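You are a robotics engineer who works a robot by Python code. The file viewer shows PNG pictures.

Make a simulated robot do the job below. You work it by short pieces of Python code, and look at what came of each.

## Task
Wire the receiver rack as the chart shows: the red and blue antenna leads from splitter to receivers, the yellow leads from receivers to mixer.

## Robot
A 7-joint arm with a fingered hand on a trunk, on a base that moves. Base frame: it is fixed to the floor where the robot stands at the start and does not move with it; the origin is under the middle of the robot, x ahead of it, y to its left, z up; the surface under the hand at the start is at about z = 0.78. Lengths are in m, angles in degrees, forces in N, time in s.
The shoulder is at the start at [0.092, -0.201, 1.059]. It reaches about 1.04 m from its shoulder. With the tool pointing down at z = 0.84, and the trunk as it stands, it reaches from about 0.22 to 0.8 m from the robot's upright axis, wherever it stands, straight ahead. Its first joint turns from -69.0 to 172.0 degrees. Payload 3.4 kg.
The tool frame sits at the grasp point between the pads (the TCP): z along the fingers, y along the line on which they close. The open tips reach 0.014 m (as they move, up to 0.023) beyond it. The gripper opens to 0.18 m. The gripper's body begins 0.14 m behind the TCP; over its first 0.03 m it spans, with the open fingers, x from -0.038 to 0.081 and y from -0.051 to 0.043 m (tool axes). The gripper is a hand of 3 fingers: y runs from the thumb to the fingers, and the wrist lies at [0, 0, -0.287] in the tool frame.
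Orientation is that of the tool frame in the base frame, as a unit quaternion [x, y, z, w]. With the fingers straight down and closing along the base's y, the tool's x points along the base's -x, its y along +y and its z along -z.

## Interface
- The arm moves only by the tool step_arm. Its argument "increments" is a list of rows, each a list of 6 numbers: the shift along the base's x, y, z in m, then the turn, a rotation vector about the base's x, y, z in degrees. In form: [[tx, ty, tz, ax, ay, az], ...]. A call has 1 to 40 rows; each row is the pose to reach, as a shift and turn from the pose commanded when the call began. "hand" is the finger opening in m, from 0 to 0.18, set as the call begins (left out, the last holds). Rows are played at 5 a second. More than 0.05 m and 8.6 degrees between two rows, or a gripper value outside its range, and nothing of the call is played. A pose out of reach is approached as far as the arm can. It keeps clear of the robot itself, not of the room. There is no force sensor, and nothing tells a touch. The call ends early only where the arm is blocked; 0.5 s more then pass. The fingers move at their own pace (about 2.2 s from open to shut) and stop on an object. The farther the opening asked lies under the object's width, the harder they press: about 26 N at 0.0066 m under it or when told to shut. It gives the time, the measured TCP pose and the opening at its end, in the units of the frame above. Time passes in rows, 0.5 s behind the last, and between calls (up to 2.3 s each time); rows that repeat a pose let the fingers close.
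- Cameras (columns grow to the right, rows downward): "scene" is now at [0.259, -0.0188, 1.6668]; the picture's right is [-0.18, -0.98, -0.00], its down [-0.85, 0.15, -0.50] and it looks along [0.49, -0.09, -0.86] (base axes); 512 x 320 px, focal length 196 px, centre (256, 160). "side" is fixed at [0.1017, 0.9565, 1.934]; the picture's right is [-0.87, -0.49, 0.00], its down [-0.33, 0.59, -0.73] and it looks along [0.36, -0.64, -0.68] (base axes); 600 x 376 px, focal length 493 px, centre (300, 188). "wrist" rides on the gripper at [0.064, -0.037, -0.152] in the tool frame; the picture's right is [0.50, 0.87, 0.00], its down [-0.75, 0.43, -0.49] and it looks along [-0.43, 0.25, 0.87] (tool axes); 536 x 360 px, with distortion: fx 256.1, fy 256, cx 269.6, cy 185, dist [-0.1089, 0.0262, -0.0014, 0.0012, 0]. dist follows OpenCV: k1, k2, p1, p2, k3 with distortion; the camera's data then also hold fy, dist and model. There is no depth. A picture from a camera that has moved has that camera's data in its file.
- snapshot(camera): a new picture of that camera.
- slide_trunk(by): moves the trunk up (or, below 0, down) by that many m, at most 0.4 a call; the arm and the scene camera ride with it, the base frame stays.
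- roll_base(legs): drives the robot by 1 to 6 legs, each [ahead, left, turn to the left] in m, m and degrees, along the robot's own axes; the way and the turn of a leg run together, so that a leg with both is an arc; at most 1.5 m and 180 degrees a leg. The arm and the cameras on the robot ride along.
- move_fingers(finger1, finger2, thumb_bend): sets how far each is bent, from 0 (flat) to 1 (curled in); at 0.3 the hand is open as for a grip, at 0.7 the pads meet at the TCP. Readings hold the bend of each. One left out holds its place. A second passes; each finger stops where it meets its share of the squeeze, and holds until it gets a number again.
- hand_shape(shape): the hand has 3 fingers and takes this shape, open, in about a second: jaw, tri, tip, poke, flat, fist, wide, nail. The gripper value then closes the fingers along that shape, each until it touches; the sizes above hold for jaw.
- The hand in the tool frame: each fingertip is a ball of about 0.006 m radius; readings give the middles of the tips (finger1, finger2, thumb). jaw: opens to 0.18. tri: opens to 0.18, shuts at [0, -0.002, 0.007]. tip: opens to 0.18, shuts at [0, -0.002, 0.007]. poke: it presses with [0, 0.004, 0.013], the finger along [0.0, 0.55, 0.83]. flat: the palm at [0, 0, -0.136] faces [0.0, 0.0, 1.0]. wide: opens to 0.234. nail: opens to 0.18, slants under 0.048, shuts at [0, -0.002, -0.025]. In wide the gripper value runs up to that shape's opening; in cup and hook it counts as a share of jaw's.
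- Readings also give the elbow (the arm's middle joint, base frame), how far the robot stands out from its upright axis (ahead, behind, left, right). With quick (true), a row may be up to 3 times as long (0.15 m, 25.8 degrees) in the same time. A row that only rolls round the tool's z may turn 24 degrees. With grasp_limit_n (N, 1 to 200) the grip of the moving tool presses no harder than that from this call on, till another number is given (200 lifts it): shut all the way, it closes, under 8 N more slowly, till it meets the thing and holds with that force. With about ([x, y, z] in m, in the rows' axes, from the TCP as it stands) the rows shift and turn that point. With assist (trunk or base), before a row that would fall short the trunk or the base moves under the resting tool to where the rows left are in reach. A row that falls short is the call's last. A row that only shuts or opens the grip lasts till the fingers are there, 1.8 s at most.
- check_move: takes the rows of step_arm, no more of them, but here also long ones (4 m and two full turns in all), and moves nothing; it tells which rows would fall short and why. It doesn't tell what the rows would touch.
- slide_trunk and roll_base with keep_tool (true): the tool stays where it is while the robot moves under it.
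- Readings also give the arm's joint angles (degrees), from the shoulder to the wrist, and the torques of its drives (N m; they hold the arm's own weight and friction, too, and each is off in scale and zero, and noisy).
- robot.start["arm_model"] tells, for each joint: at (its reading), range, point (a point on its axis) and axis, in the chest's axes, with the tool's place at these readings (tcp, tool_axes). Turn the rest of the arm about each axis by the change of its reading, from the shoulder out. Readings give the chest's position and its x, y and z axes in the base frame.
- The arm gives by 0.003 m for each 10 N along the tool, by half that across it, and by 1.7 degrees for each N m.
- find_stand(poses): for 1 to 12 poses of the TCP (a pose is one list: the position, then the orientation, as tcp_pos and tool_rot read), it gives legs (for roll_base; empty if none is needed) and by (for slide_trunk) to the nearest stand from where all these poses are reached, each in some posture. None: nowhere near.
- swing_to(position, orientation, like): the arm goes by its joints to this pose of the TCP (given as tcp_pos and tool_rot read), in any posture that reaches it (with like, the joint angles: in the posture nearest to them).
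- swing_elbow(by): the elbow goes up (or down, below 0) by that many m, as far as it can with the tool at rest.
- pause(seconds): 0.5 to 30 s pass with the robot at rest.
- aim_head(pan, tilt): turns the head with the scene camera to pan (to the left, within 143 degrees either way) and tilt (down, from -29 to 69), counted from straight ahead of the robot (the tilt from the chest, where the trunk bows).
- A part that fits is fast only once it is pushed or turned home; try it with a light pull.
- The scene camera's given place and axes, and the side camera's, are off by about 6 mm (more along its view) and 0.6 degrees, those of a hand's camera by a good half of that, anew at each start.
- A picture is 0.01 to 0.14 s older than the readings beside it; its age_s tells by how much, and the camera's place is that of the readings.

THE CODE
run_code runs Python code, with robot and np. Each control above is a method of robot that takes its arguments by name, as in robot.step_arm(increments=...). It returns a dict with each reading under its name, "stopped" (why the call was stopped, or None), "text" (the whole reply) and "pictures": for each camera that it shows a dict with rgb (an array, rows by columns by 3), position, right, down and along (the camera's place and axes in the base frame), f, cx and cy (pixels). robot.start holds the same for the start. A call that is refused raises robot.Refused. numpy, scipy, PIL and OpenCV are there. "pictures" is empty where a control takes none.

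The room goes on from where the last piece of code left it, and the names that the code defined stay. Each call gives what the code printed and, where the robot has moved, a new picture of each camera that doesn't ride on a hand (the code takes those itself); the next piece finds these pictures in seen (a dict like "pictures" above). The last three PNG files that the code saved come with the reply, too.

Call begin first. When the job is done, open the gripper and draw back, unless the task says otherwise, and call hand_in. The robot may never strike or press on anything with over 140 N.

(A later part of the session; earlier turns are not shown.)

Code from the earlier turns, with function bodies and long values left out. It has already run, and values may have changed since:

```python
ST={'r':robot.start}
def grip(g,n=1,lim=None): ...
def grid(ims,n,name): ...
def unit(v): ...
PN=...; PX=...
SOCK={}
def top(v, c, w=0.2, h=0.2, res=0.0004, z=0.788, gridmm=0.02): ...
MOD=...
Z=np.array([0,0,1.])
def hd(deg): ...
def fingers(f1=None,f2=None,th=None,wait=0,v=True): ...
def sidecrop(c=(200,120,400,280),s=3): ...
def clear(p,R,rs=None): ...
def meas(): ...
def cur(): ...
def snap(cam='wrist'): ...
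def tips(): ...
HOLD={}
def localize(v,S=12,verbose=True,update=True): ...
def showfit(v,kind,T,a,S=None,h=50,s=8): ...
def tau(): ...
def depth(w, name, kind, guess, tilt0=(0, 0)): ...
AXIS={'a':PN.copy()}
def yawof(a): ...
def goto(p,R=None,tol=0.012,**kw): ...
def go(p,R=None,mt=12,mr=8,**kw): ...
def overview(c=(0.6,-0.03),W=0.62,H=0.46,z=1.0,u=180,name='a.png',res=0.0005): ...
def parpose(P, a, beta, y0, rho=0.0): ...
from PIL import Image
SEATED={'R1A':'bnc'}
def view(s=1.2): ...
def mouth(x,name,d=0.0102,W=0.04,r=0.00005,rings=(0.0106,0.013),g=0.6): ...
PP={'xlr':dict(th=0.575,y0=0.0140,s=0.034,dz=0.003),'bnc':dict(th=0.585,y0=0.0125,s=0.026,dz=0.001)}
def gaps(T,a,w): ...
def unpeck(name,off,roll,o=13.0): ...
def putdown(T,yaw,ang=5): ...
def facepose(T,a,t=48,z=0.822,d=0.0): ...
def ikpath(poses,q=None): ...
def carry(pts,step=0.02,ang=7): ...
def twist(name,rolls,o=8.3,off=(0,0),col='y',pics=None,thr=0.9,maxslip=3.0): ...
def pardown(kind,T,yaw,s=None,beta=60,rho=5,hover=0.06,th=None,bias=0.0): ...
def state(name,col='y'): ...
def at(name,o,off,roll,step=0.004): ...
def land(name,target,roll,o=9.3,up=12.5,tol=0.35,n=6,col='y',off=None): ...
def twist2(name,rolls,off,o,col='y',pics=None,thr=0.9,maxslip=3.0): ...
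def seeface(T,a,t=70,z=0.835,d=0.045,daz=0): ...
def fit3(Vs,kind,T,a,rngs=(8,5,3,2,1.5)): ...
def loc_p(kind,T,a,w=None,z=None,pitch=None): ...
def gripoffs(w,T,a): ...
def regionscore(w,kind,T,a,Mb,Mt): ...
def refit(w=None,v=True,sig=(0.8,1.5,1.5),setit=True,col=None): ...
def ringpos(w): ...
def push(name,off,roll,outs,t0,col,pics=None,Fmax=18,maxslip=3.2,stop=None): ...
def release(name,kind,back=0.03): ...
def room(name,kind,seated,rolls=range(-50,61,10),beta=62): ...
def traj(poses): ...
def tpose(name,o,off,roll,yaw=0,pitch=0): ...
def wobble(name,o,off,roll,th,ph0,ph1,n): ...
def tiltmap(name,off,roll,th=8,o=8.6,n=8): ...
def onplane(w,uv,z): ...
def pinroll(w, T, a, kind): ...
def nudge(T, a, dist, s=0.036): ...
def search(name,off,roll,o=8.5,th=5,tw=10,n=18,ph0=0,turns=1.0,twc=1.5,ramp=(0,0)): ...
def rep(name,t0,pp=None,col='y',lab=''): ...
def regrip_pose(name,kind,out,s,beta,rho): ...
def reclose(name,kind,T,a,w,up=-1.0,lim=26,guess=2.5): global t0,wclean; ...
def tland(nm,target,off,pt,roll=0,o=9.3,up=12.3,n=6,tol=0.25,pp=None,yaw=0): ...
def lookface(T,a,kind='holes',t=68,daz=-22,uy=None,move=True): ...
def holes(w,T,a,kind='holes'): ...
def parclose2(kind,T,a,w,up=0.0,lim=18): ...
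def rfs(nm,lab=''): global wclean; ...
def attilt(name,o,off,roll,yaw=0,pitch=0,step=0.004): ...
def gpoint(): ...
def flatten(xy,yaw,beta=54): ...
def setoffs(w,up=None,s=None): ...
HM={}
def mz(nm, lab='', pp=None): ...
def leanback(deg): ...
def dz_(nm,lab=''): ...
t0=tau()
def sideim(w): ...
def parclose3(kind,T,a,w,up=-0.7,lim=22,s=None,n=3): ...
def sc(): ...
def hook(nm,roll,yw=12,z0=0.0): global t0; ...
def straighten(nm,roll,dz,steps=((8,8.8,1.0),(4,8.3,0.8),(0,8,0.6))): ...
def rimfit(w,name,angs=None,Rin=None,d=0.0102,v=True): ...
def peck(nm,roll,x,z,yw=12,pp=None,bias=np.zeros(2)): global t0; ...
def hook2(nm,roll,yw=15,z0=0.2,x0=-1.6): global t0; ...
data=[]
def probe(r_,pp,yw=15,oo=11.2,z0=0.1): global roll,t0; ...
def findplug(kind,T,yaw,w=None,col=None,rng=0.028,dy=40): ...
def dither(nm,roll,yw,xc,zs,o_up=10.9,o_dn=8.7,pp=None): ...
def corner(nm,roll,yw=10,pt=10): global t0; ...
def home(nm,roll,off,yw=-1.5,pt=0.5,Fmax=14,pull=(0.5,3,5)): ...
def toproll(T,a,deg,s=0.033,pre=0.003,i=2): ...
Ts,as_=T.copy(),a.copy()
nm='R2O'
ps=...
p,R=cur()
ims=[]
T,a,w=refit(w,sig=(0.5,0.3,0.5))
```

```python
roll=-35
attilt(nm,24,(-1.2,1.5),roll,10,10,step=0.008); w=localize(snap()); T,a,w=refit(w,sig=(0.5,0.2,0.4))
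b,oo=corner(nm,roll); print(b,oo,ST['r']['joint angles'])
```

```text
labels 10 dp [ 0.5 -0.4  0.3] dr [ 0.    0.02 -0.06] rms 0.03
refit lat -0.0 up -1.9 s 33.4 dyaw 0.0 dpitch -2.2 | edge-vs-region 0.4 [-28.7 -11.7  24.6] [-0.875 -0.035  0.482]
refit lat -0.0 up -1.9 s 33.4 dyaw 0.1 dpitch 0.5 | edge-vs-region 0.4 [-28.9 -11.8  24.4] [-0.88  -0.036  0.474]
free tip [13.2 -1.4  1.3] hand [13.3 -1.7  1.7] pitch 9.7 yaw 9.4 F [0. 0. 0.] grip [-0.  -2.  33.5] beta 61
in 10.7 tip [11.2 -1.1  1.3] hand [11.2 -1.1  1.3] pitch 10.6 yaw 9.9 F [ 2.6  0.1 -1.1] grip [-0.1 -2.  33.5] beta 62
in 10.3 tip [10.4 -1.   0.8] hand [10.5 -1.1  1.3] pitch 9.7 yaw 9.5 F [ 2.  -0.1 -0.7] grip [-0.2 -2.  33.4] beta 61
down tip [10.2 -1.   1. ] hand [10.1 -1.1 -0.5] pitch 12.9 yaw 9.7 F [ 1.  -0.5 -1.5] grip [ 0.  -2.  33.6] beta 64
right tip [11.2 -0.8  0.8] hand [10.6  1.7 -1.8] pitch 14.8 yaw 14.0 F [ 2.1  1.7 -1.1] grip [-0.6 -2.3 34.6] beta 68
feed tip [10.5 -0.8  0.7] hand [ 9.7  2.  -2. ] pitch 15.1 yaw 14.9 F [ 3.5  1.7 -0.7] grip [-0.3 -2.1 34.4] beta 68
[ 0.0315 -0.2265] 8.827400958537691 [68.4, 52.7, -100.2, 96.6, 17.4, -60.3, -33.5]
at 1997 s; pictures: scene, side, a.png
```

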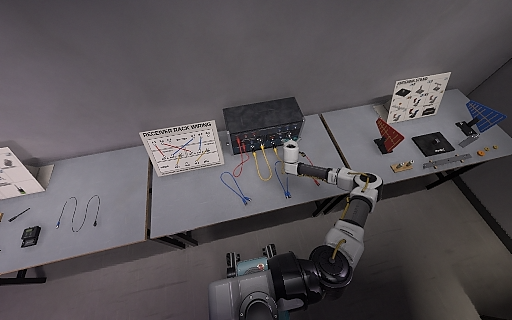

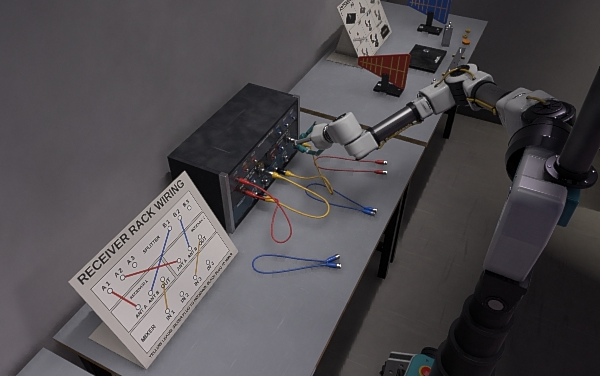

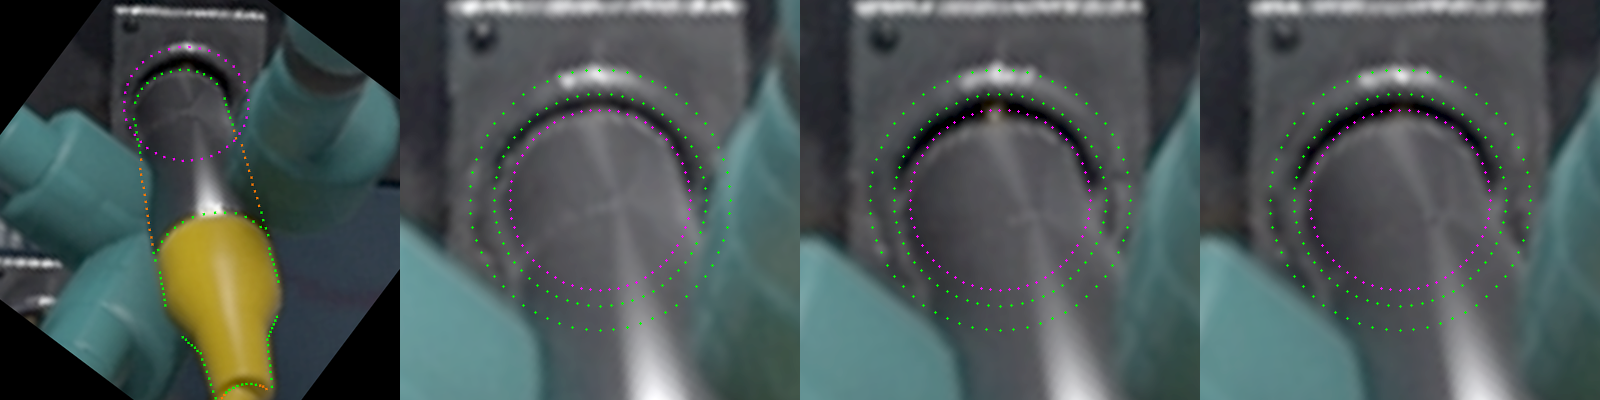

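```python
pp=[]; attilt(nm,8.5,b+[1.0,-1.2],roll,7,7); inn=False
for r_ in (-35,-39,-43,-47,-51):
    attilt(nm,8.0,b+[0.9,-1.0],r_,4,4); o,h,F=mz(nm,'roll %d'%r_,pp); roll=r_
    if h[0]<8.2 and o[0]<8.8: inn=True; break
grid([mouth(x,nm,r=0.000125) for x in pp],5,'a.png'); print(inn,ST['r']['joint angles'])
```

```text
roll -35 tip [10.1 -1.1  0.5] hand [ 9.7  2.3 -1.9] pitch 8.7 yaw 9.7 F [ 3.9  1.2 -0.8] grip [-0.3 -2.2 34.3] beta 69
roll -39 tip [ 9.9 -1.2  0.7] hand [ 9.4  2.4 -1.9] pitch 9.0 yaw 10.1 F [ 4.   1.5 -0.8] grip [-0.7 -2.3 34.4] beta 69
roll -43 tip [ 9.9 -1.3  1. ] hand [ 9.4  2.4 -1.5] pitch 8.7 yaw 10.3 F [ 3.9  1.6 -0.2] grip [-0.4 -2.3 34.4] beta 69
roll -47 tip [ 9.8 -1.4  0.9] hand [ 9.3  2.4 -1.5] pitch 8.8 yaw 10.6 F [2.4 1.3 0.5] grip [-0.5 -2.4 34. ] beta 70
roll -51 tip [ 9.4 -1.3  0.8] hand [ 9.1  2.5 -1.4] pitch 8.3 yaw 10.4 F [3.4 1.3 0.6] grip [-0.5 -2.5 34.1] beta 69
False [70.7, 40.4, -105.4, 89.1, 19.1, -80.5, -35.1]
at 2002 s; pictures: scene, side, a.png
```

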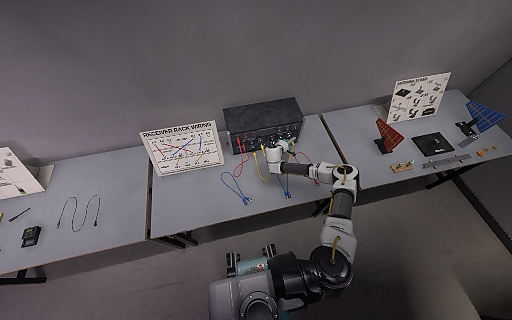

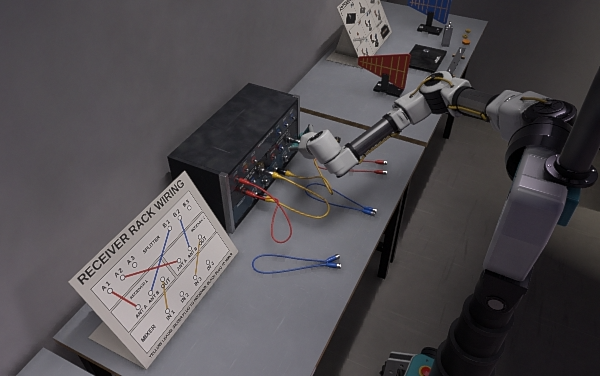

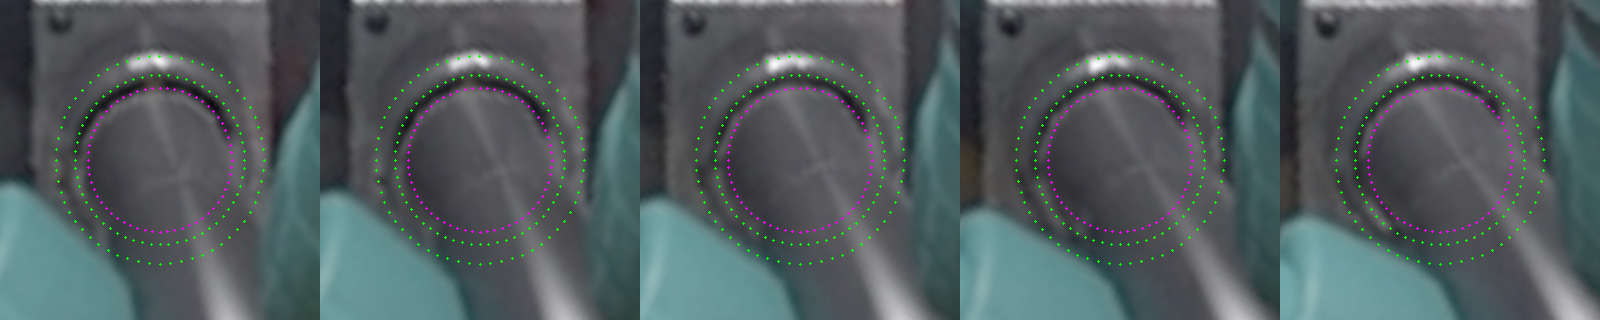

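```python
pp=[]
for r_ in (-40,-32,-28,-24,-20,-16):
    attilt(nm,8.2,b+[0.7,-0.9],r_,3,4); o,h,F=mz(nm,'roll %d'%r_,pp); roll=r_
    if h[0]<8.5 and o[0]<8.9: inn=True; break
grid([mouth(x,nm,r=0.00015) for x in pp],6,'a.png'); print(inn,ST['r']['joint angles'])
```

```text
roll -40 tip [ 9.5 -1.4  1.1] hand [ 9.   2.7 -1.8] pitch 9.6 yaw 9.8 F [3.2 1.4 0.4] grip [-0.5 -2.6 34.2] beta 70
roll -32 tip [ 9.6 -1.2  0.9] hand [ 9.1  2.3 -2.2] pitch 10.1 yaw 8.8 F [3.2 0.9 0.3] grip [-0.6 -2.6 34.2] beta 70
roll -28 tip [ 9.9 -1.   1.2] hand [ 9.5  2.6 -1.9] pitch 10.2 yaw 8.8 F [ 2.9  1.4 -0.1] grip [-0.6 -2.6 34.3] beta 70
roll -24 tip [ 9.8 -0.8  1.4] hand [ 9.3  2.2 -1.7] pitch 10.2 yaw 7.7 F [ 4.3  1.5 -0.8] grip [-0.5 -2.7 34.2] beta 69
roll -20 tip [ 9.9 -0.7  1.6] hand [ 9.4  1.8 -1.7] pitch 10.5 yaw 7.1 F [ 4.9  1.2 -0.5] grip [-0.6 -2.7 34.1] beta 69
roll -16 tip [ 9.9 -1.1  2. ] hand [ 9.   2.3 -1.9] pitch 11.6 yaw 8.1 F [ 4.8  1.6 -0.2] grip [-0.7 -2.6 34.5] beta 70
False [71.1, 54.2, -92.6, 94.5, 43.5, -55.7, -42.3]
at 2007 s; pictures: scene, side, a.png
```

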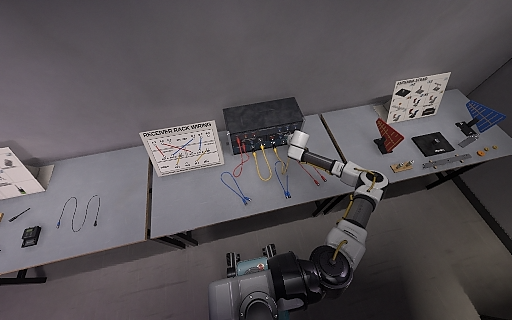

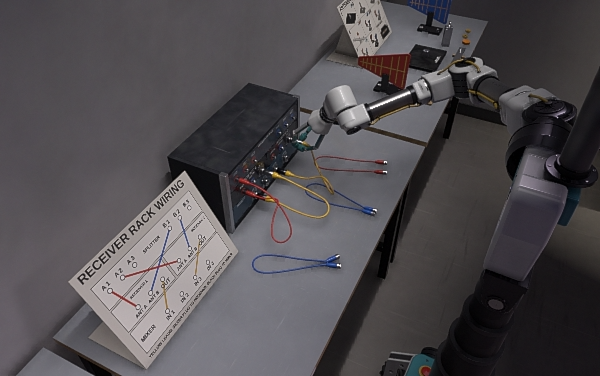

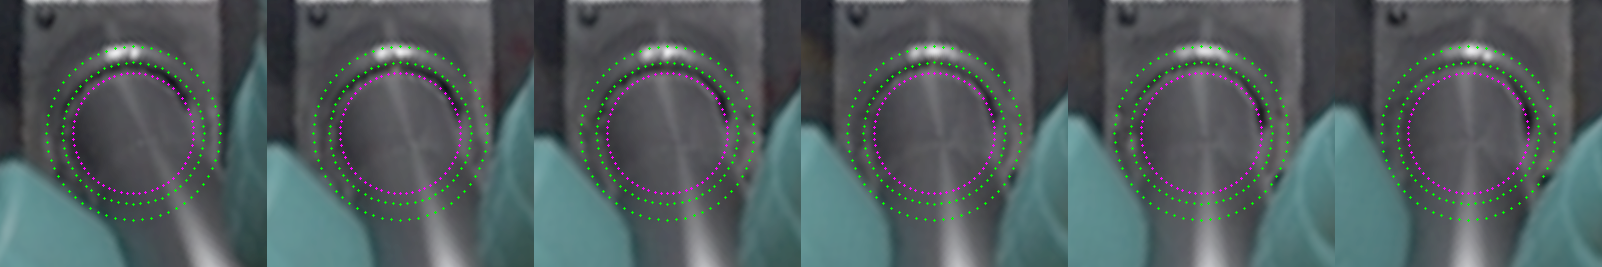

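```python
def cprobe(nm,r_,pp,yw=9,pt=9):
    global roll,t0,b
    attilt(nm,13.8,(-1.4,1.2),roll,yw,pt); roll=r_
    attilt(nm,13.8,(-1.4,1.2),roll,yw,pt); w=localize(snap(),verbose=False); HM.clear(); T,a,w=refit(w,sig=(0.5,0.2,0.4),v=False)
    tg=np.array([-1.3,1.2]); attilt(nm,11.6,tg,roll,yw,pt); t0=tau(); o,h,F=mz(nm,'     free'); b=-0.7*(o[1:]-tg); oo=10.8+(11.6-o[0])*0.7
    attilt(nm,oo,b+[-0.8,-1.3],roll,yw,pt)
    attilt(nm,oo,b+[1.3,-1.4],roll,yw,pt); o,h,F=mz(nm,'roll %d'%roll,pp)
    a=pp[-1]['R'].apply(HM['a']); ty=np.radians(yawof(a)-yawof(PN)); tp=np.arcsin(a[2])
    Rx=o[1]+9/np.cos(ty)-(o[0]-10.2)*np.tan(ty); Rz=-o[2]+9/np.cos(tp)-(o[0]-10.2)*np.tan(tp); print('      R right %.2f bottom %.2f'%(Rx,Rz)); data.append((roll,round(Rx,2),round(Rz,2)))
    return oo
attilt(nm,13,(-0.5,0.0),roll,8,10); data=[]; pp=[]
for r_ in (-16,-26,-36,-46): oo=cprobe(nm,r_,pp)
grid([mouth(x,nm,r=0.0001) for x in pp],4,'a.png'); print(data)
```

```text
free tip [11.7 -0.6  1.9] hand [11.7 -0.5  1.7] pitch 9.4 yaw 9.0 F [0. 0. 0.] grip [-0.6 -2.3 34. ] beta 66
roll -16 tip [10.9 -0.4  0.7] hand [10.3  1.1 -1.7] pitch 13.1 yaw 11.4 F [ 1.7  1.4 -0.8] grip [-0.8 -2.2 34. ] beta 70
      R right 8.63 bottom 8.42
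     free tip [12.  -1.5  1.1] hand [12.  -1.6  1.3] pitch 8.9 yaw 9.0 F [0. 0. 0.] grip [-0.5 -2.3 34.1] beta 65
roll -26 tip [11.4 -0.2  0.5] hand [10.9  2.1 -0.9] pitch 11.7 yaw 13.0 F [-1.8  1.6  1.3] grip [-0.7 -2.3 34.1] beta 69
      R right 8.73 bottom 8.41
     free tip [11.  -1.7  0.9] hand [11.  -1.8  1.1] pitch 8.7 yaw 8.9 F [0. 0. 0.] grip [-0.6 -2.3 34.1] beta 65
roll -36 tip [11.8 -0.8  0.6] hand [11.2  1.6 -1.7] pitch 12.8 yaw 13.1 F [ 1.4  1.9 -1.1] grip [-0.7 -2.3 34.3] beta 71
      R right 8.05 bottom 8.31
     free tip [11.6 -1.6  0.8] hand [11.6 -1.9  0.9] pitch 8.8 yaw 8.7 F [0. 0. 0.] grip [-0.6 -2.3 34.2] beta 65
roll -46 tip [11.3 -1.1  0.5] hand [11.   0.1 -1. ] pitch 11.6 yaw 11.3 F [ 0.1  0.3 -0.4] grip [-0.7 -2.3 34. ] beta 69
      R right 7.82 bottom 8.46
[(-16, np.float64(8.63), np.float64(8.42)), (-26, np.float64(8.73), np.float64(8.41)), (-36, np.float64(8.05), np.float64(8.31)), (-46, np.float64(7.82), np.float64(8.46))]
at 2027 s; pictures: scene, side, a.png
```

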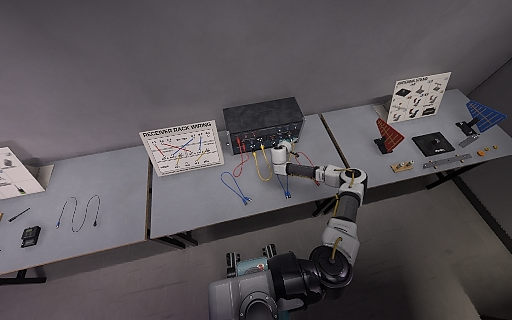

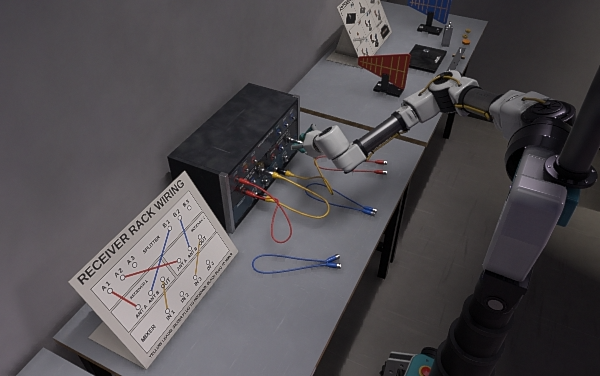

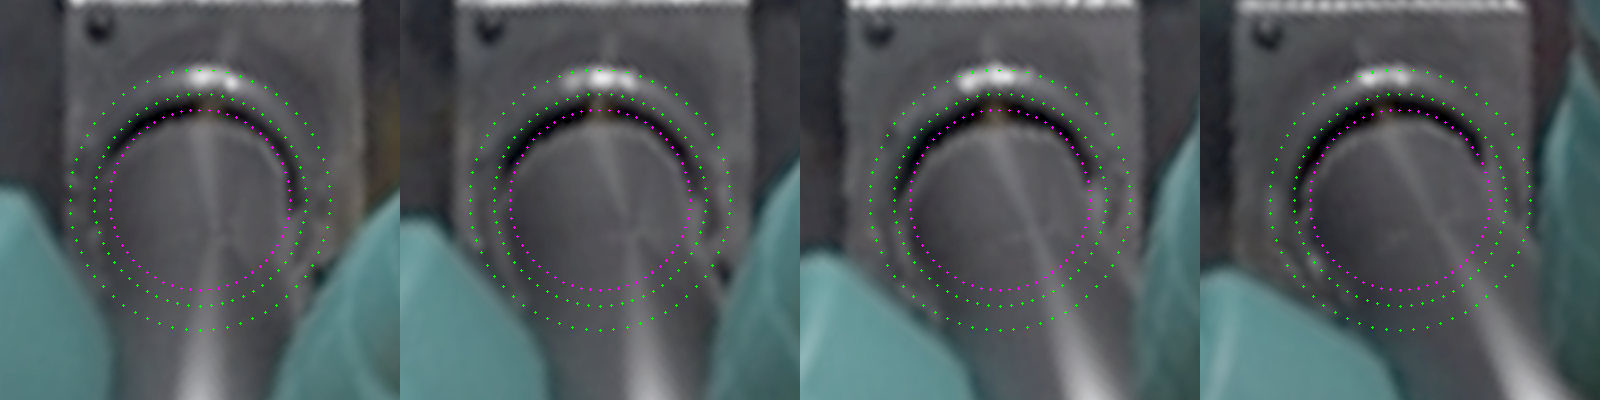

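```python
pp=[]; oo=cprobe(nm,-22,pp); inn=False
for y_,p_,d in ((8,8,1.5),(5.5,5.5,2.0),(3.5,3.5,2.4),(1.5,1.5,2.7)):
    attilt(nm,oo-d,b+[1.1,-1.2],roll,y_,p_); o,h,F=mz(nm,'tilt %.1f o %.1f'%(y_,oo-d),pp)
    if o[0]<8.6: inn=True; break
grid([mouth(x,nm,r=0.000125) for x in pp],5,'a.png'); print(inn)
```

```text
free tip [11.8 -1.2  1.7] hand [11.8 -1.4  1.9] pitch 9.0 yaw 8.7 F [0. 0. 0.] grip [-0.4 -2.2 34. ] beta 65
roll -22 tip [10.9 -0.4  0.2] hand [10.8 -0.2 -1.3] pitch 11.8 yaw 9.2 F [ 1.5 -0.2 -2.1] grip [-0.6 -2.3 34. ] beta 68
      R right 8.57 bottom 8.84
tilt 8.0 o 9.2 tip [10.4 -0.4  0.3] hand [10.2  0.3 -1.7] pitch 11.6 yaw 9.4 F [ 0.7  0.3 -1. ] grip [-0.6 -2.3 34.1] beta 69
tilt 5.5 o 8.7 tip [ 9.  -0.3  0.2] hand [ 8.8  0.6 -1.7] pitch 9.1 yaw 6.9 F [ 0.2  0.4 -0.7] grip [-0.6 -2.3 34.1] beta 69
tilt 3.5 o 8.3 tip [8.2 0.2 0.9] hand [ 8.4  0.5 -1.6] pitch 7.6 yaw 4.2 F [-0.4 -0.1  0.2] grip [-0.4 -2.3 34.4] beta 70
True
at 2034 s; pictures: scene, side, a.png
```

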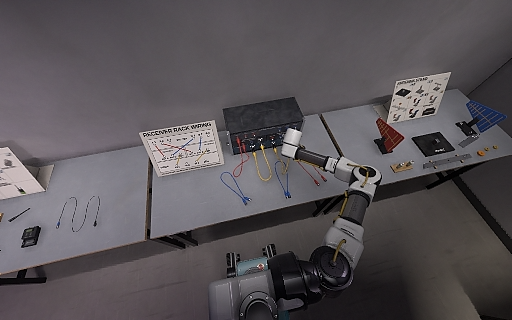

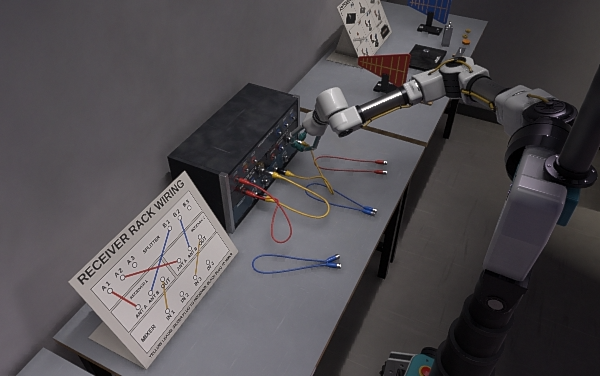

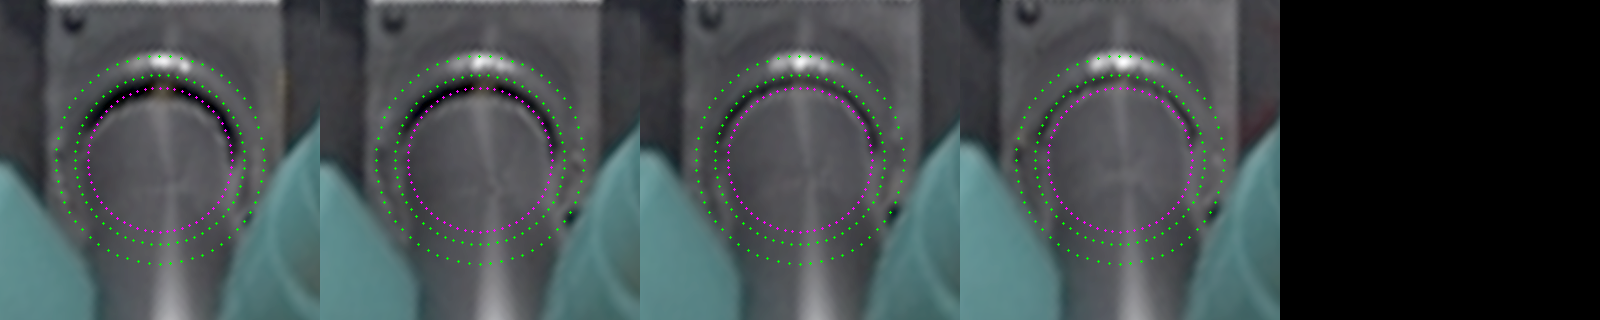

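```python
for y_,p_,oo_,dx,dzz in ((1.5,0.5,6.6,0.7,-0.8),(0,-1.5,4.8,0.5,-0.6),(-0.3,-1.8,3.0,0.4,-0.5),(-0.3,-1.8,1.2,0.4,-0.4)):
    attilt(nm,oo_,b+[dx,dzz],roll,y_,p_); out,h,F=dz_(nm,'o %.1f'%oo_)
    if F[0]>6: break
print(clear(*meas()),tips())
Image.fromarray(view(1.4)).save('a.png')
```

```text
o 6.6 depth-fit out 6.8 yaw 2.8 pitch 4.0 e 0.25 | hand [ 7.1  0.3 -1.7] F [ 0.3  0.2 -0.1]
o 4.8 depth-fit out 5.0 yaw 0.6 pitch 1.9 e 0.30 | hand [ 5.5  0.1 -1.6] F [-1.  -1.   1.5]
o 3.0 depth-fit out 2.8 yaw -0.2 pitch 1.2 e 0.27 | hand [ 3.2  0.  -1.4] F [-0.3 -0.5  1.2]
o 1.2 depth-fit out 1.9 yaw -0.0 pitch 0.1 e 0.30 | hand [ 2.   0.1 -1.1] F [ 0.3 -0.4  0.8]
{'table': (np.float64(94.3), 1), 'rack': (np.float64(14.4), 14), 'chart': np.float64(377.6)} [[3.8, 2.4, 6.9], [-3.4, 1.3, 8.4], [0.5, -23.3, 5.1]]
at 2036 s; pictures: scene, side, a.png
```

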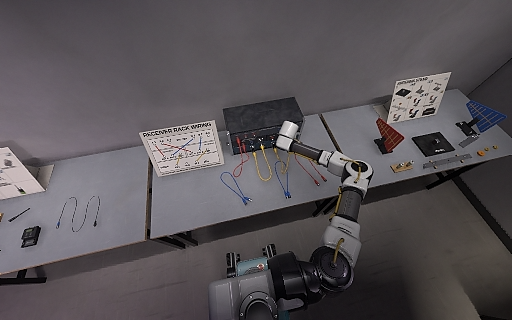

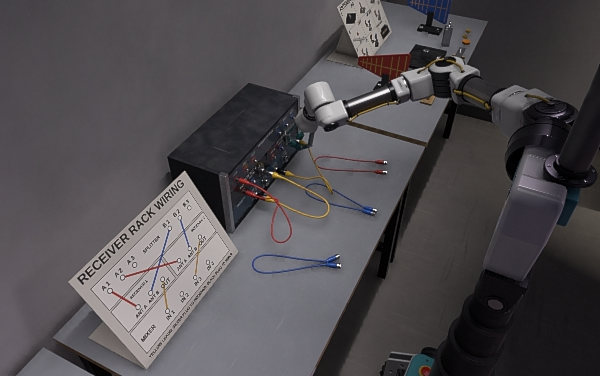

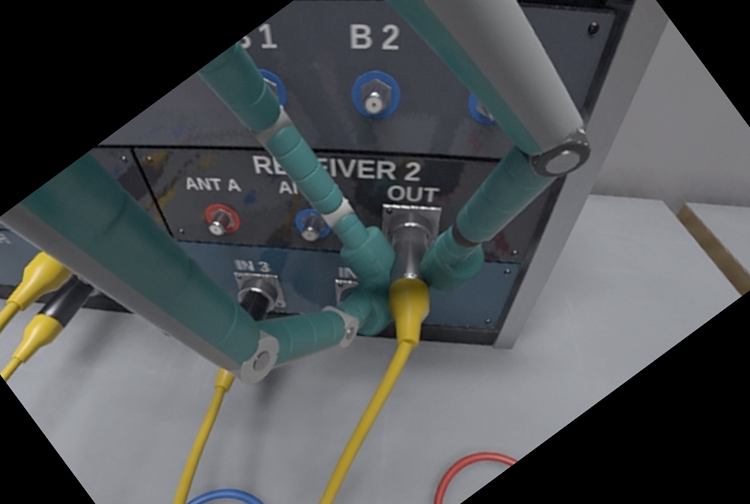

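```python
for oo_ in (3.5,5.0):
    attilt(nm,oo_,b+[0.4,-0.5],roll,-0.3,-1.8); out,h,F=dz_(nm,'pull first o %.1f'%oo_)
for oo_ in (2.5,1.0):
    attilt(nm,oo_,b+[0.4,-0.5],roll,-0.3,-1.8); out,h,F=dz_(nm,'back in o %.1f'%oo_)
h0=home(nm,roll,b+[0.4,-0.5],yw=-0.3,pt=-1.8)
```

```text
pull first o 3.5 depth-fit out 3.8 yaw -0.1 pitch -1.1 e 0.25 | hand [ 3.6  0.1 -0.6] F [ 0.  -0.1  0.8]
pull first o 5.0 depth-fit out 3.8 yaw 0.1 pitch -0.6 e 0.28 | hand [ 3.8  0.3 -0.7] F [0.  0.2 0.4]
back in o 2.5 depth-fit out 3.1 yaw 0.1 pitch 0.0 e 0.29 | hand [ 3.1  0.3 -1.1] F [ 0.4 -0.4  0.6]
back in o 1.0 depth-fit out 1.7 yaw 0.3 pitch -0.3 e 0.30 | hand [ 1.6  0.4 -1. ] F [ 1.4  0.3 -0.4]
o -0.5 depth-fit out 1.4 yaw 0.5 pitch 1.0 e 0.27 | hand [ 1.3  0.5 -1.7] F [1.5 0.1 0.9]
o -2.5 depth-fit out 1.3 yaw 0.0 pitch 2.3 e 0.28 | hand [ 0.9  0.3 -2. ] F [7.4 0.4 0.8]
o -4.5 depth-fit out 1.3 yaw -0.0 pitch 2.2 e 0.30 | hand [ 0.6  0.3 -2. ] F [8.8 0.2 1.9]
o -6.5 depth-fit out 1.0 yaw 0.1 pitch 2.6 e 0.29 | hand [-0.   0.5 -2. ] F [14.3  1.2  0.9]
o 1.5 depth-fit out 1.7 yaw -0.0 pitch 1.9 e 0.29 | hand [ 1.5  0.2 -1.8] F [ 1.8 -0.7  1.2]
o 4.0 depth-fit out 1.6 yaw -0.1 pitch 2.1 e 0.29 | hand [ 2.2 -0.  -1.7] F [-4.4 -1.9  2.5]
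o 6.0 depth-fit out 2.0 yaw -0.2 pitch 1.6 e 0.28 | hand [ 2.7 -0.1 -1.6] F [-7.5 -2.2  3.3]
at 2042 s; pictures: scene, side
```

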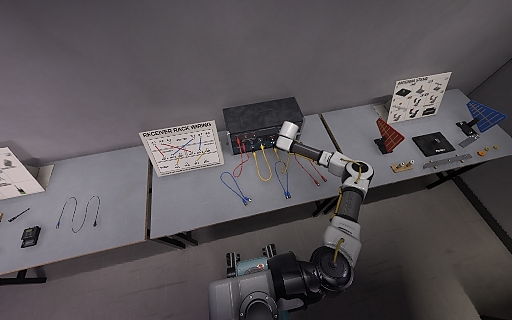

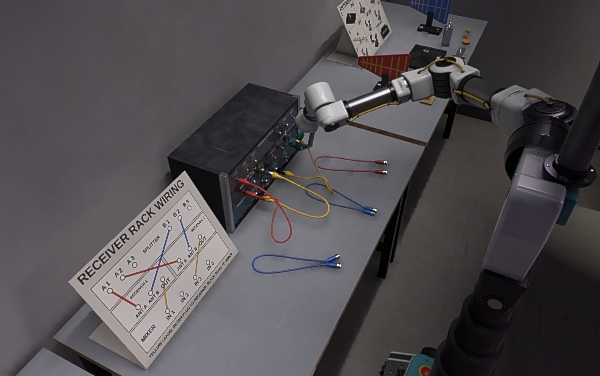

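```python
attilt(nm,-2,b+[0.3,-0.8],roll,-0.3,-1.8); attilt(nm,1.8,b+[0.2,-1.5],roll,-0.3,-1.8); dz_(nm)
def release(name,kind,back=0.03):
    fingers(0.68,0.68,0.56 if kind=='bnc' else 0.54,wait=0.5)
    p,R=cur(); goto(p-R.apply([0,0,1])*back,R,step=0.006,v=False)
    w=localize(snap(),verbose=False); T,a,s=depth(w,name,kind,-1 if kind=='bnc' else 2.3); print(name,s); SEATED[name]=kind
    Image.fromarray(showfit(w,kind,T,a,SOCK[name],45,8)).save('b.png'); return w
w=release(nm,'xlr',back=0.03); print(depth(w,'IN3','xlr',2.3)[2])
p,R=cur(); goto(p+np.array([-0.05,-0.0,0.05]),R,step=0.015,v=False)
w=overview((0.58,-0.18),0.6,0.46,z=1.03)
Image.fromarray(sidecrop((240,120,410,250),6)).save('c.png')
S0=list(SEATED)
for n_,ex in (('R2B',[]),('R2B',['R2A']),('R2A',[]),('R2A',['R2B']),('R2A',['R2B','B2']),('R1B',[]),('R1B',['R2A']),('A2',['R1B']),('B1',['R2A','R2B']),('B1',['R2A','R2B','B2']),('B2',['R2A','R2B','B1'])):
    room(n_,'bnc',S0+ex,rolls=range(-40,31,10))
```

```text
depth-fit out 1.4 yaw -0.0 pitch 2.3 e 0.29 | hand [ 1.6  0.  -2. ] F [ 1.3 -0.9  0.2]
bend [0.68, 0.68, 0.54] tips mm [[8.9, 4.8, 6.8], [-9.2, 4.8, 7.7], [0.1, -42.1, 6.6]] gap 0.0333 
R2O depth-fit out 3.0 yaw -0.3 pitch 0.1 e 0.21
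depth-fit out 3.4 yaw 0.7 pitch -1.3 e 0.36
R2B after ['R1A', 'A1', 'IN1', 'R1O', 'IN3', 'R2O'] -40:26 -30:24 -20:20 -10:16 0:13 10:9 20:2 30:-3
R2B after ['R1A', 'A1', 'IN1', 'R1O', 'IN3', 'R2O', 'R2A'] -40:1 -30:9 -20:15 -10:16 0:13 10:9 20:2 30:-3
R2A after ['R1A', 'A1', 'IN1', 'R1O', 'IN3', 'R2O'] -40:15 -30:24 -20:29 -10:34 0:38 10:41 20:42 30:32
R2A after ['R1A', 'A1', 'IN1', 'R1O', 'IN3', 'R2O', 'R2B'] -40:15 -30:24 -20:22 -10:18 0:15 10:11 20:4 30:-1
R2A after ['R1A', 'A1', 'IN1', 'R1O', 'IN3', 'R2O', 'R2B', 'B2'] -40:15 -30:24 -20:22 -10:18 0:15 10:11 20:4 30:-1
R1B after ['R1A', 'A1', 'IN1', 'R1O', 'IN3', 'R2O'] -40:-3 -30:-10 -20:5 -10:16 0:13 10:9 20:2 30:-3
R1B after ['R1A', 'A1', 'IN1', 'R1O', 'IN3', 'R2O', 'R2A'] -40:-3 -30:-10 -20:5 -10:16 0:13 10:9 20:2 30:-3
A2 after ['R1A', 'A1', 'IN1', 'R1O', 'IN3', 'R2O', 'R1B'] -40:-2 -30:6 -20:10 -10:12 0:13 10:13 20:15 30:17
B1 after ['R1A', 'A1', 'IN1', 'R1O', 'IN3', 'R2O', 'R2A', 'R2B'] -40:48 -30:50 -20:53 -10:56 0:58 10:57 20:54 30:51
B1 after ['R1A', 'A1', 'IN1', 'R1O', 'IN3', 'R2O', 'R2A', 'R2B', 'B2'] -40:24 -30:21 -20:17 -10:14 0:10 10:8 20:1 30:-6
B2 after ['R1A', 'A1', 'IN1', 'R1O', 'IN3', 'R2O', 'R2A', 'R2B', 'B1'] -40:-2 -30:6 -20:10 -10:12 0:13 10:13 20:15 30:17
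at 2052 s; pictures: scene, side, b.png, a.png, c.png
```

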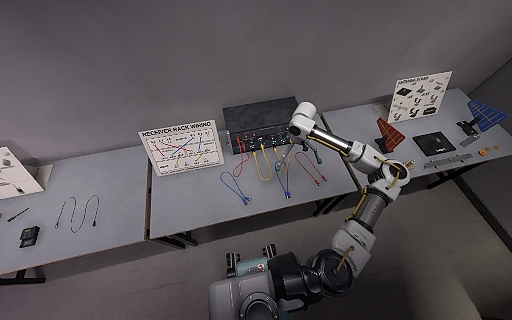

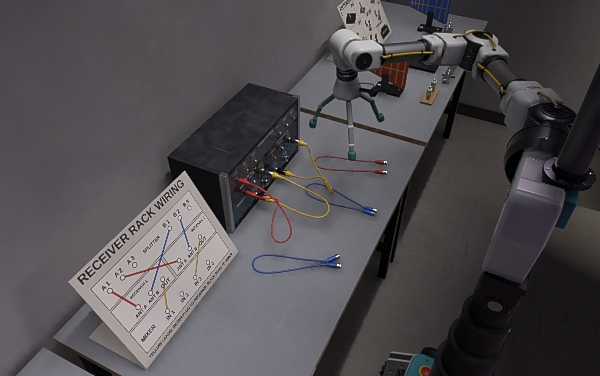

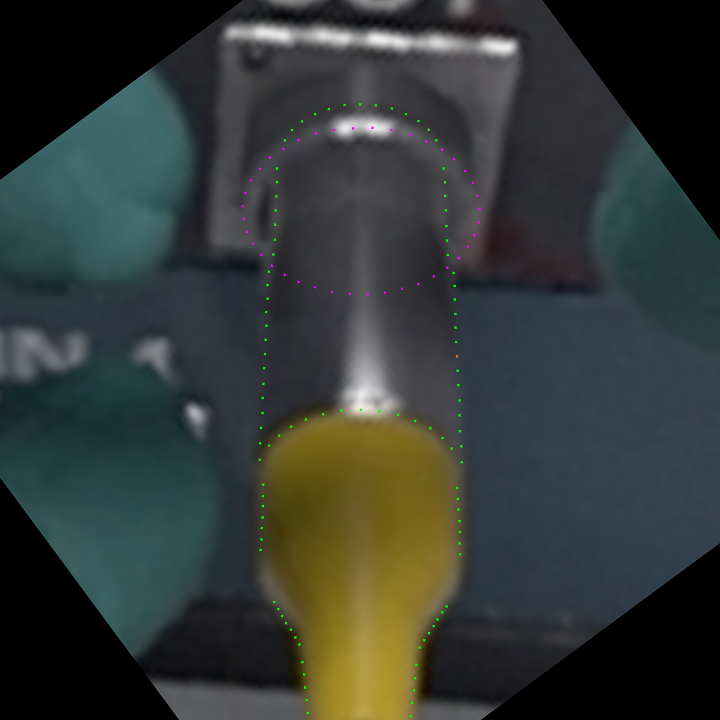

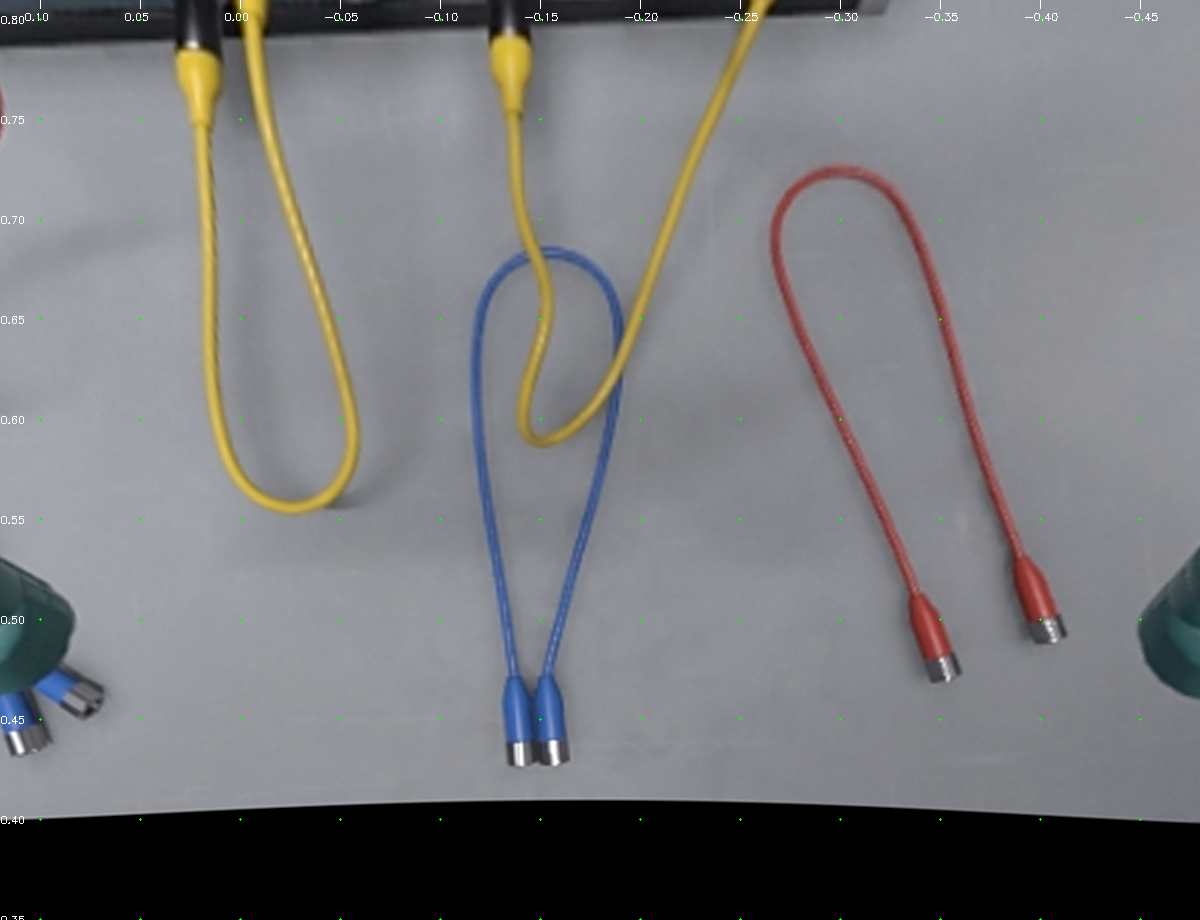

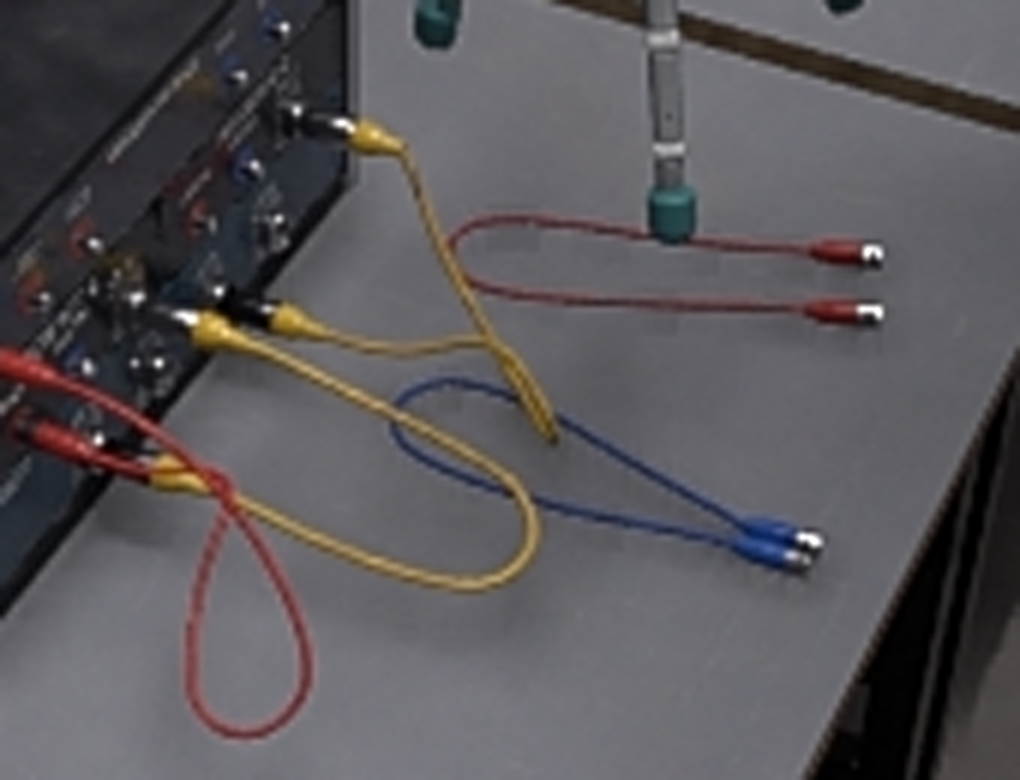

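```python
HOLD['col']='b'; HOLD['kind']='bnc'
grip(0.03,4,lim=16); fingers(0.705,0.705,0.575,wait=0.5)
go(*parpose(np.array([0.52,-0.17,0.93]),hd(0),65,0.012,5),v=False); localize(snap())
for y,z,b_ in ((-60,0.90,70),(-120,0.88,70),(-177,0.86,72)):
    go(*parpose(np.array([0.495,-0.165,z]),hd(y),b_,0.014,5),v=False)
p,R=parpose(np.array([0.49,-0.165,0.82]),hd(-177),72,0.014,5); go(p,R,v=False,step=0.012)
w=snap(); Image.fromarray(top(w,(0.48,-0.155),0.14,0.16,0.0002,z=0.784,gridmm=0.01)).save('a.png'); print(ST['r']['joint angles'])
```

```text
bend [0.7, 0.7, 0.57] tips mm [[6.6, 2.8, 6.8], [-6.3, 4.4, 7.4], [0.1, -36.2, 6.5]] gap 0.0241 
labels 21 dp [ 1.  -0.  -0.4] dr [0.1  0.12 0.07] rms 0.05
[65.2, 51.8, -82.4, 103.1, 81.8, -97.0, 139.8]
at 2067 s; pictures: scene, side, a.png
```

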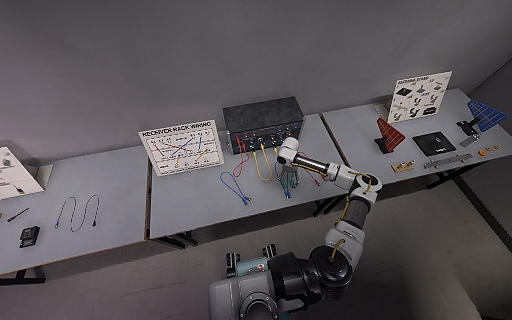

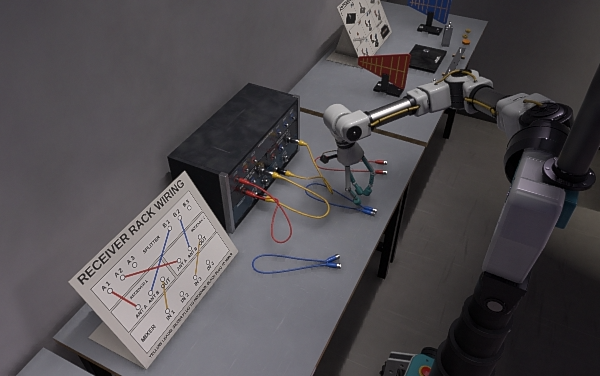

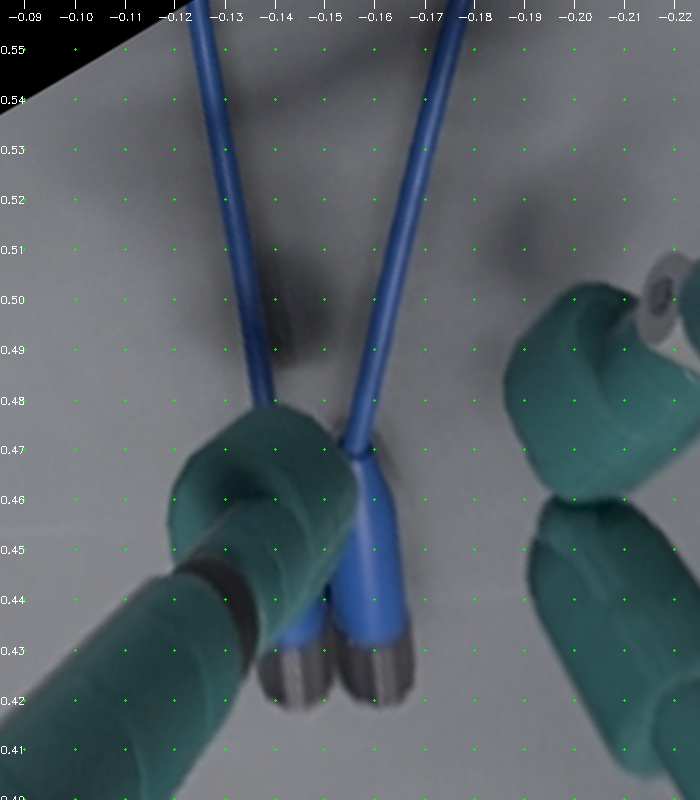

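```python
print(PP, MOD['bnc'], AXIS, PN, PX)
w=snap()
Image.fromarray(top(w,(0.52,-0.15),0.3,0.3,0.0004)).save('a.png')
Image.fromarray(view(1.6)).save('b.png')
Image.fromarray(sidecrop((150,60,500,300),3)).save('c.png')
print(cur()[0],ST['r']['joint angles'],tips())
```

```text
{'xlr': {'th': 0.575, 'y0': 0.014, 's': 0.034, 'dz': 0.002}, 'bnc': {'th': 0.585, 'y0': 0.0125, 's': 0.024, 'dz': 0.0005}} {'seg': [(1, 7.55, 10.2, 7.55), (13.5, 7.05, 31, 7.05), (33.5, 6.7, 42.6, 4.2)], 'ring': [(0, 7.55, 'tip'), (11.5, 7.3, 'mid'), (44.01, 3.4, 'mid')], 'R': 7.5} {'a': array([0.999 , 0.0454, 0.    ])} [0.999  0.0454 0.    ] [ 0.0454 -0.999   0.    ]
[ 0.493  -0.1783  0.8281] [65.2, 51.8, -82.4, 103.1, 81.8, -97.0, 139.8] [[6.6, 2.8, 6.8], [-6.3, 4.4, 7.4], [0.1, -36.2, 6.5]]
at 2067 s; pictures: a.png, b.png, c.png
```

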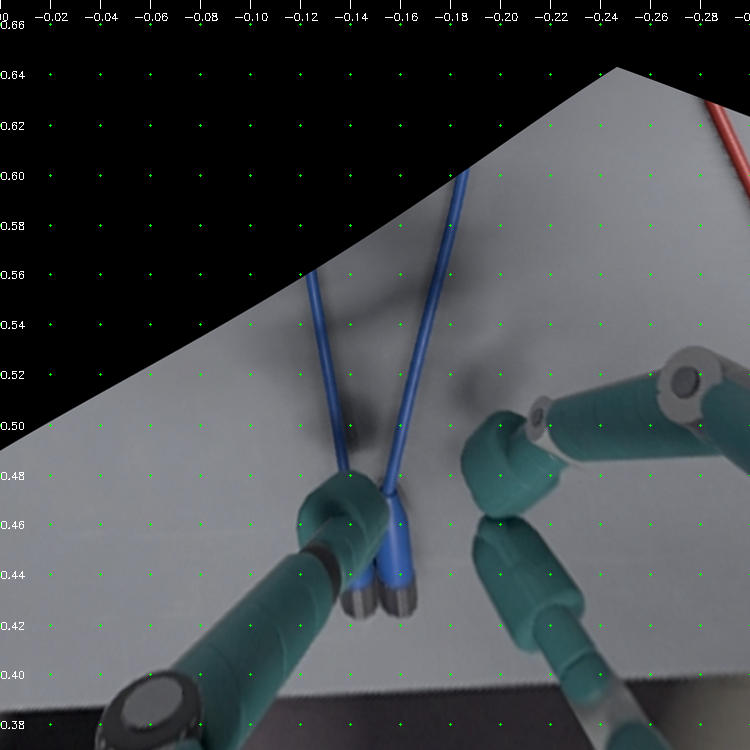

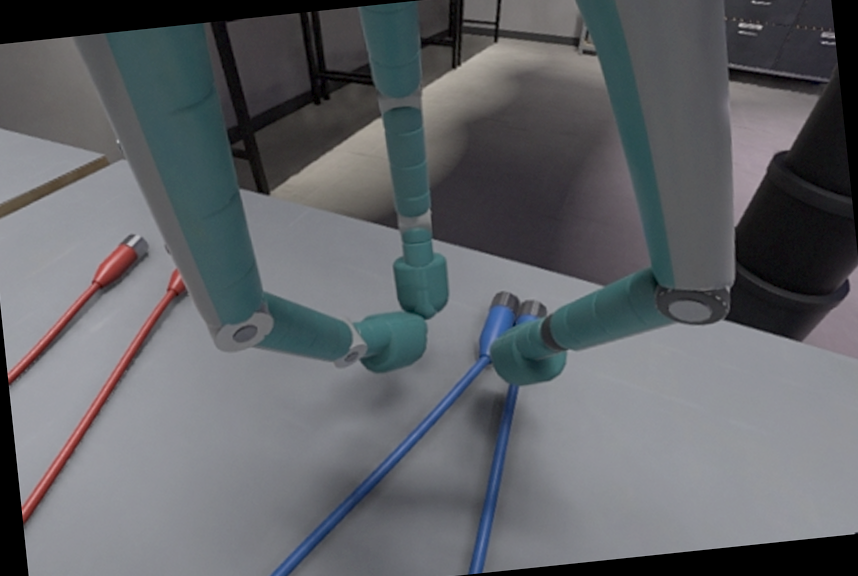

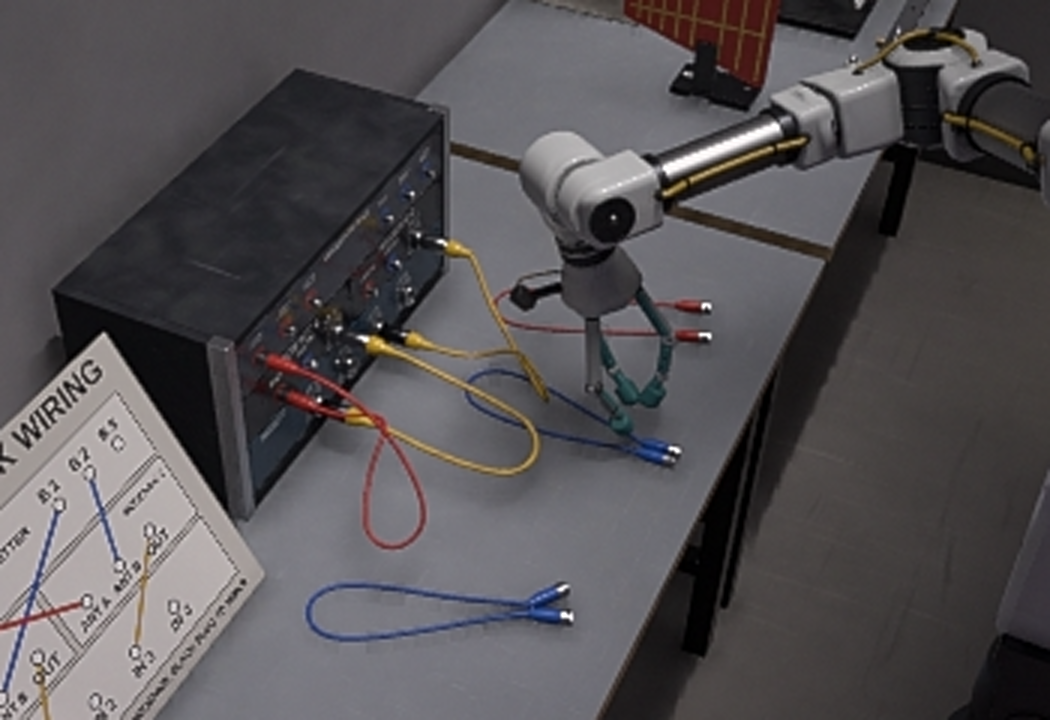

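```python
p,R=cur(); tw=R.apply(np.array(ST['r']['fingertips'])); print((p+tw).round(4))
def thumbto(P,**kw):
    p,R=cur(); tw=R.apply(np.array(ST['r']['fingertips'])); return goto(np.array(P)-tw[2],R,v=False,**kw)
thumbto([0.502,-0.147,0.805],step=0.01)
print(clear(np.array([0.502,-0.147,0.789])-tw[2],R))
w=snap(); Image.fromarray(top(w,(0.48,-0.16),0.16,0.16,0.00025,z=0.784)).save('a.png')
```

```text
[[ 0.4974 -0.1816  0.8198]
 [ 0.485  -0.1835  0.8234]
 [ 0.4893 -0.1429  0.8187]]
{'table': (np.float64(1.9), 1), 'rack': (np.float64(146.4), 36), 'chart': np.float64(355.0)}
at 2068 s; pictures: scene, side, a.png
```

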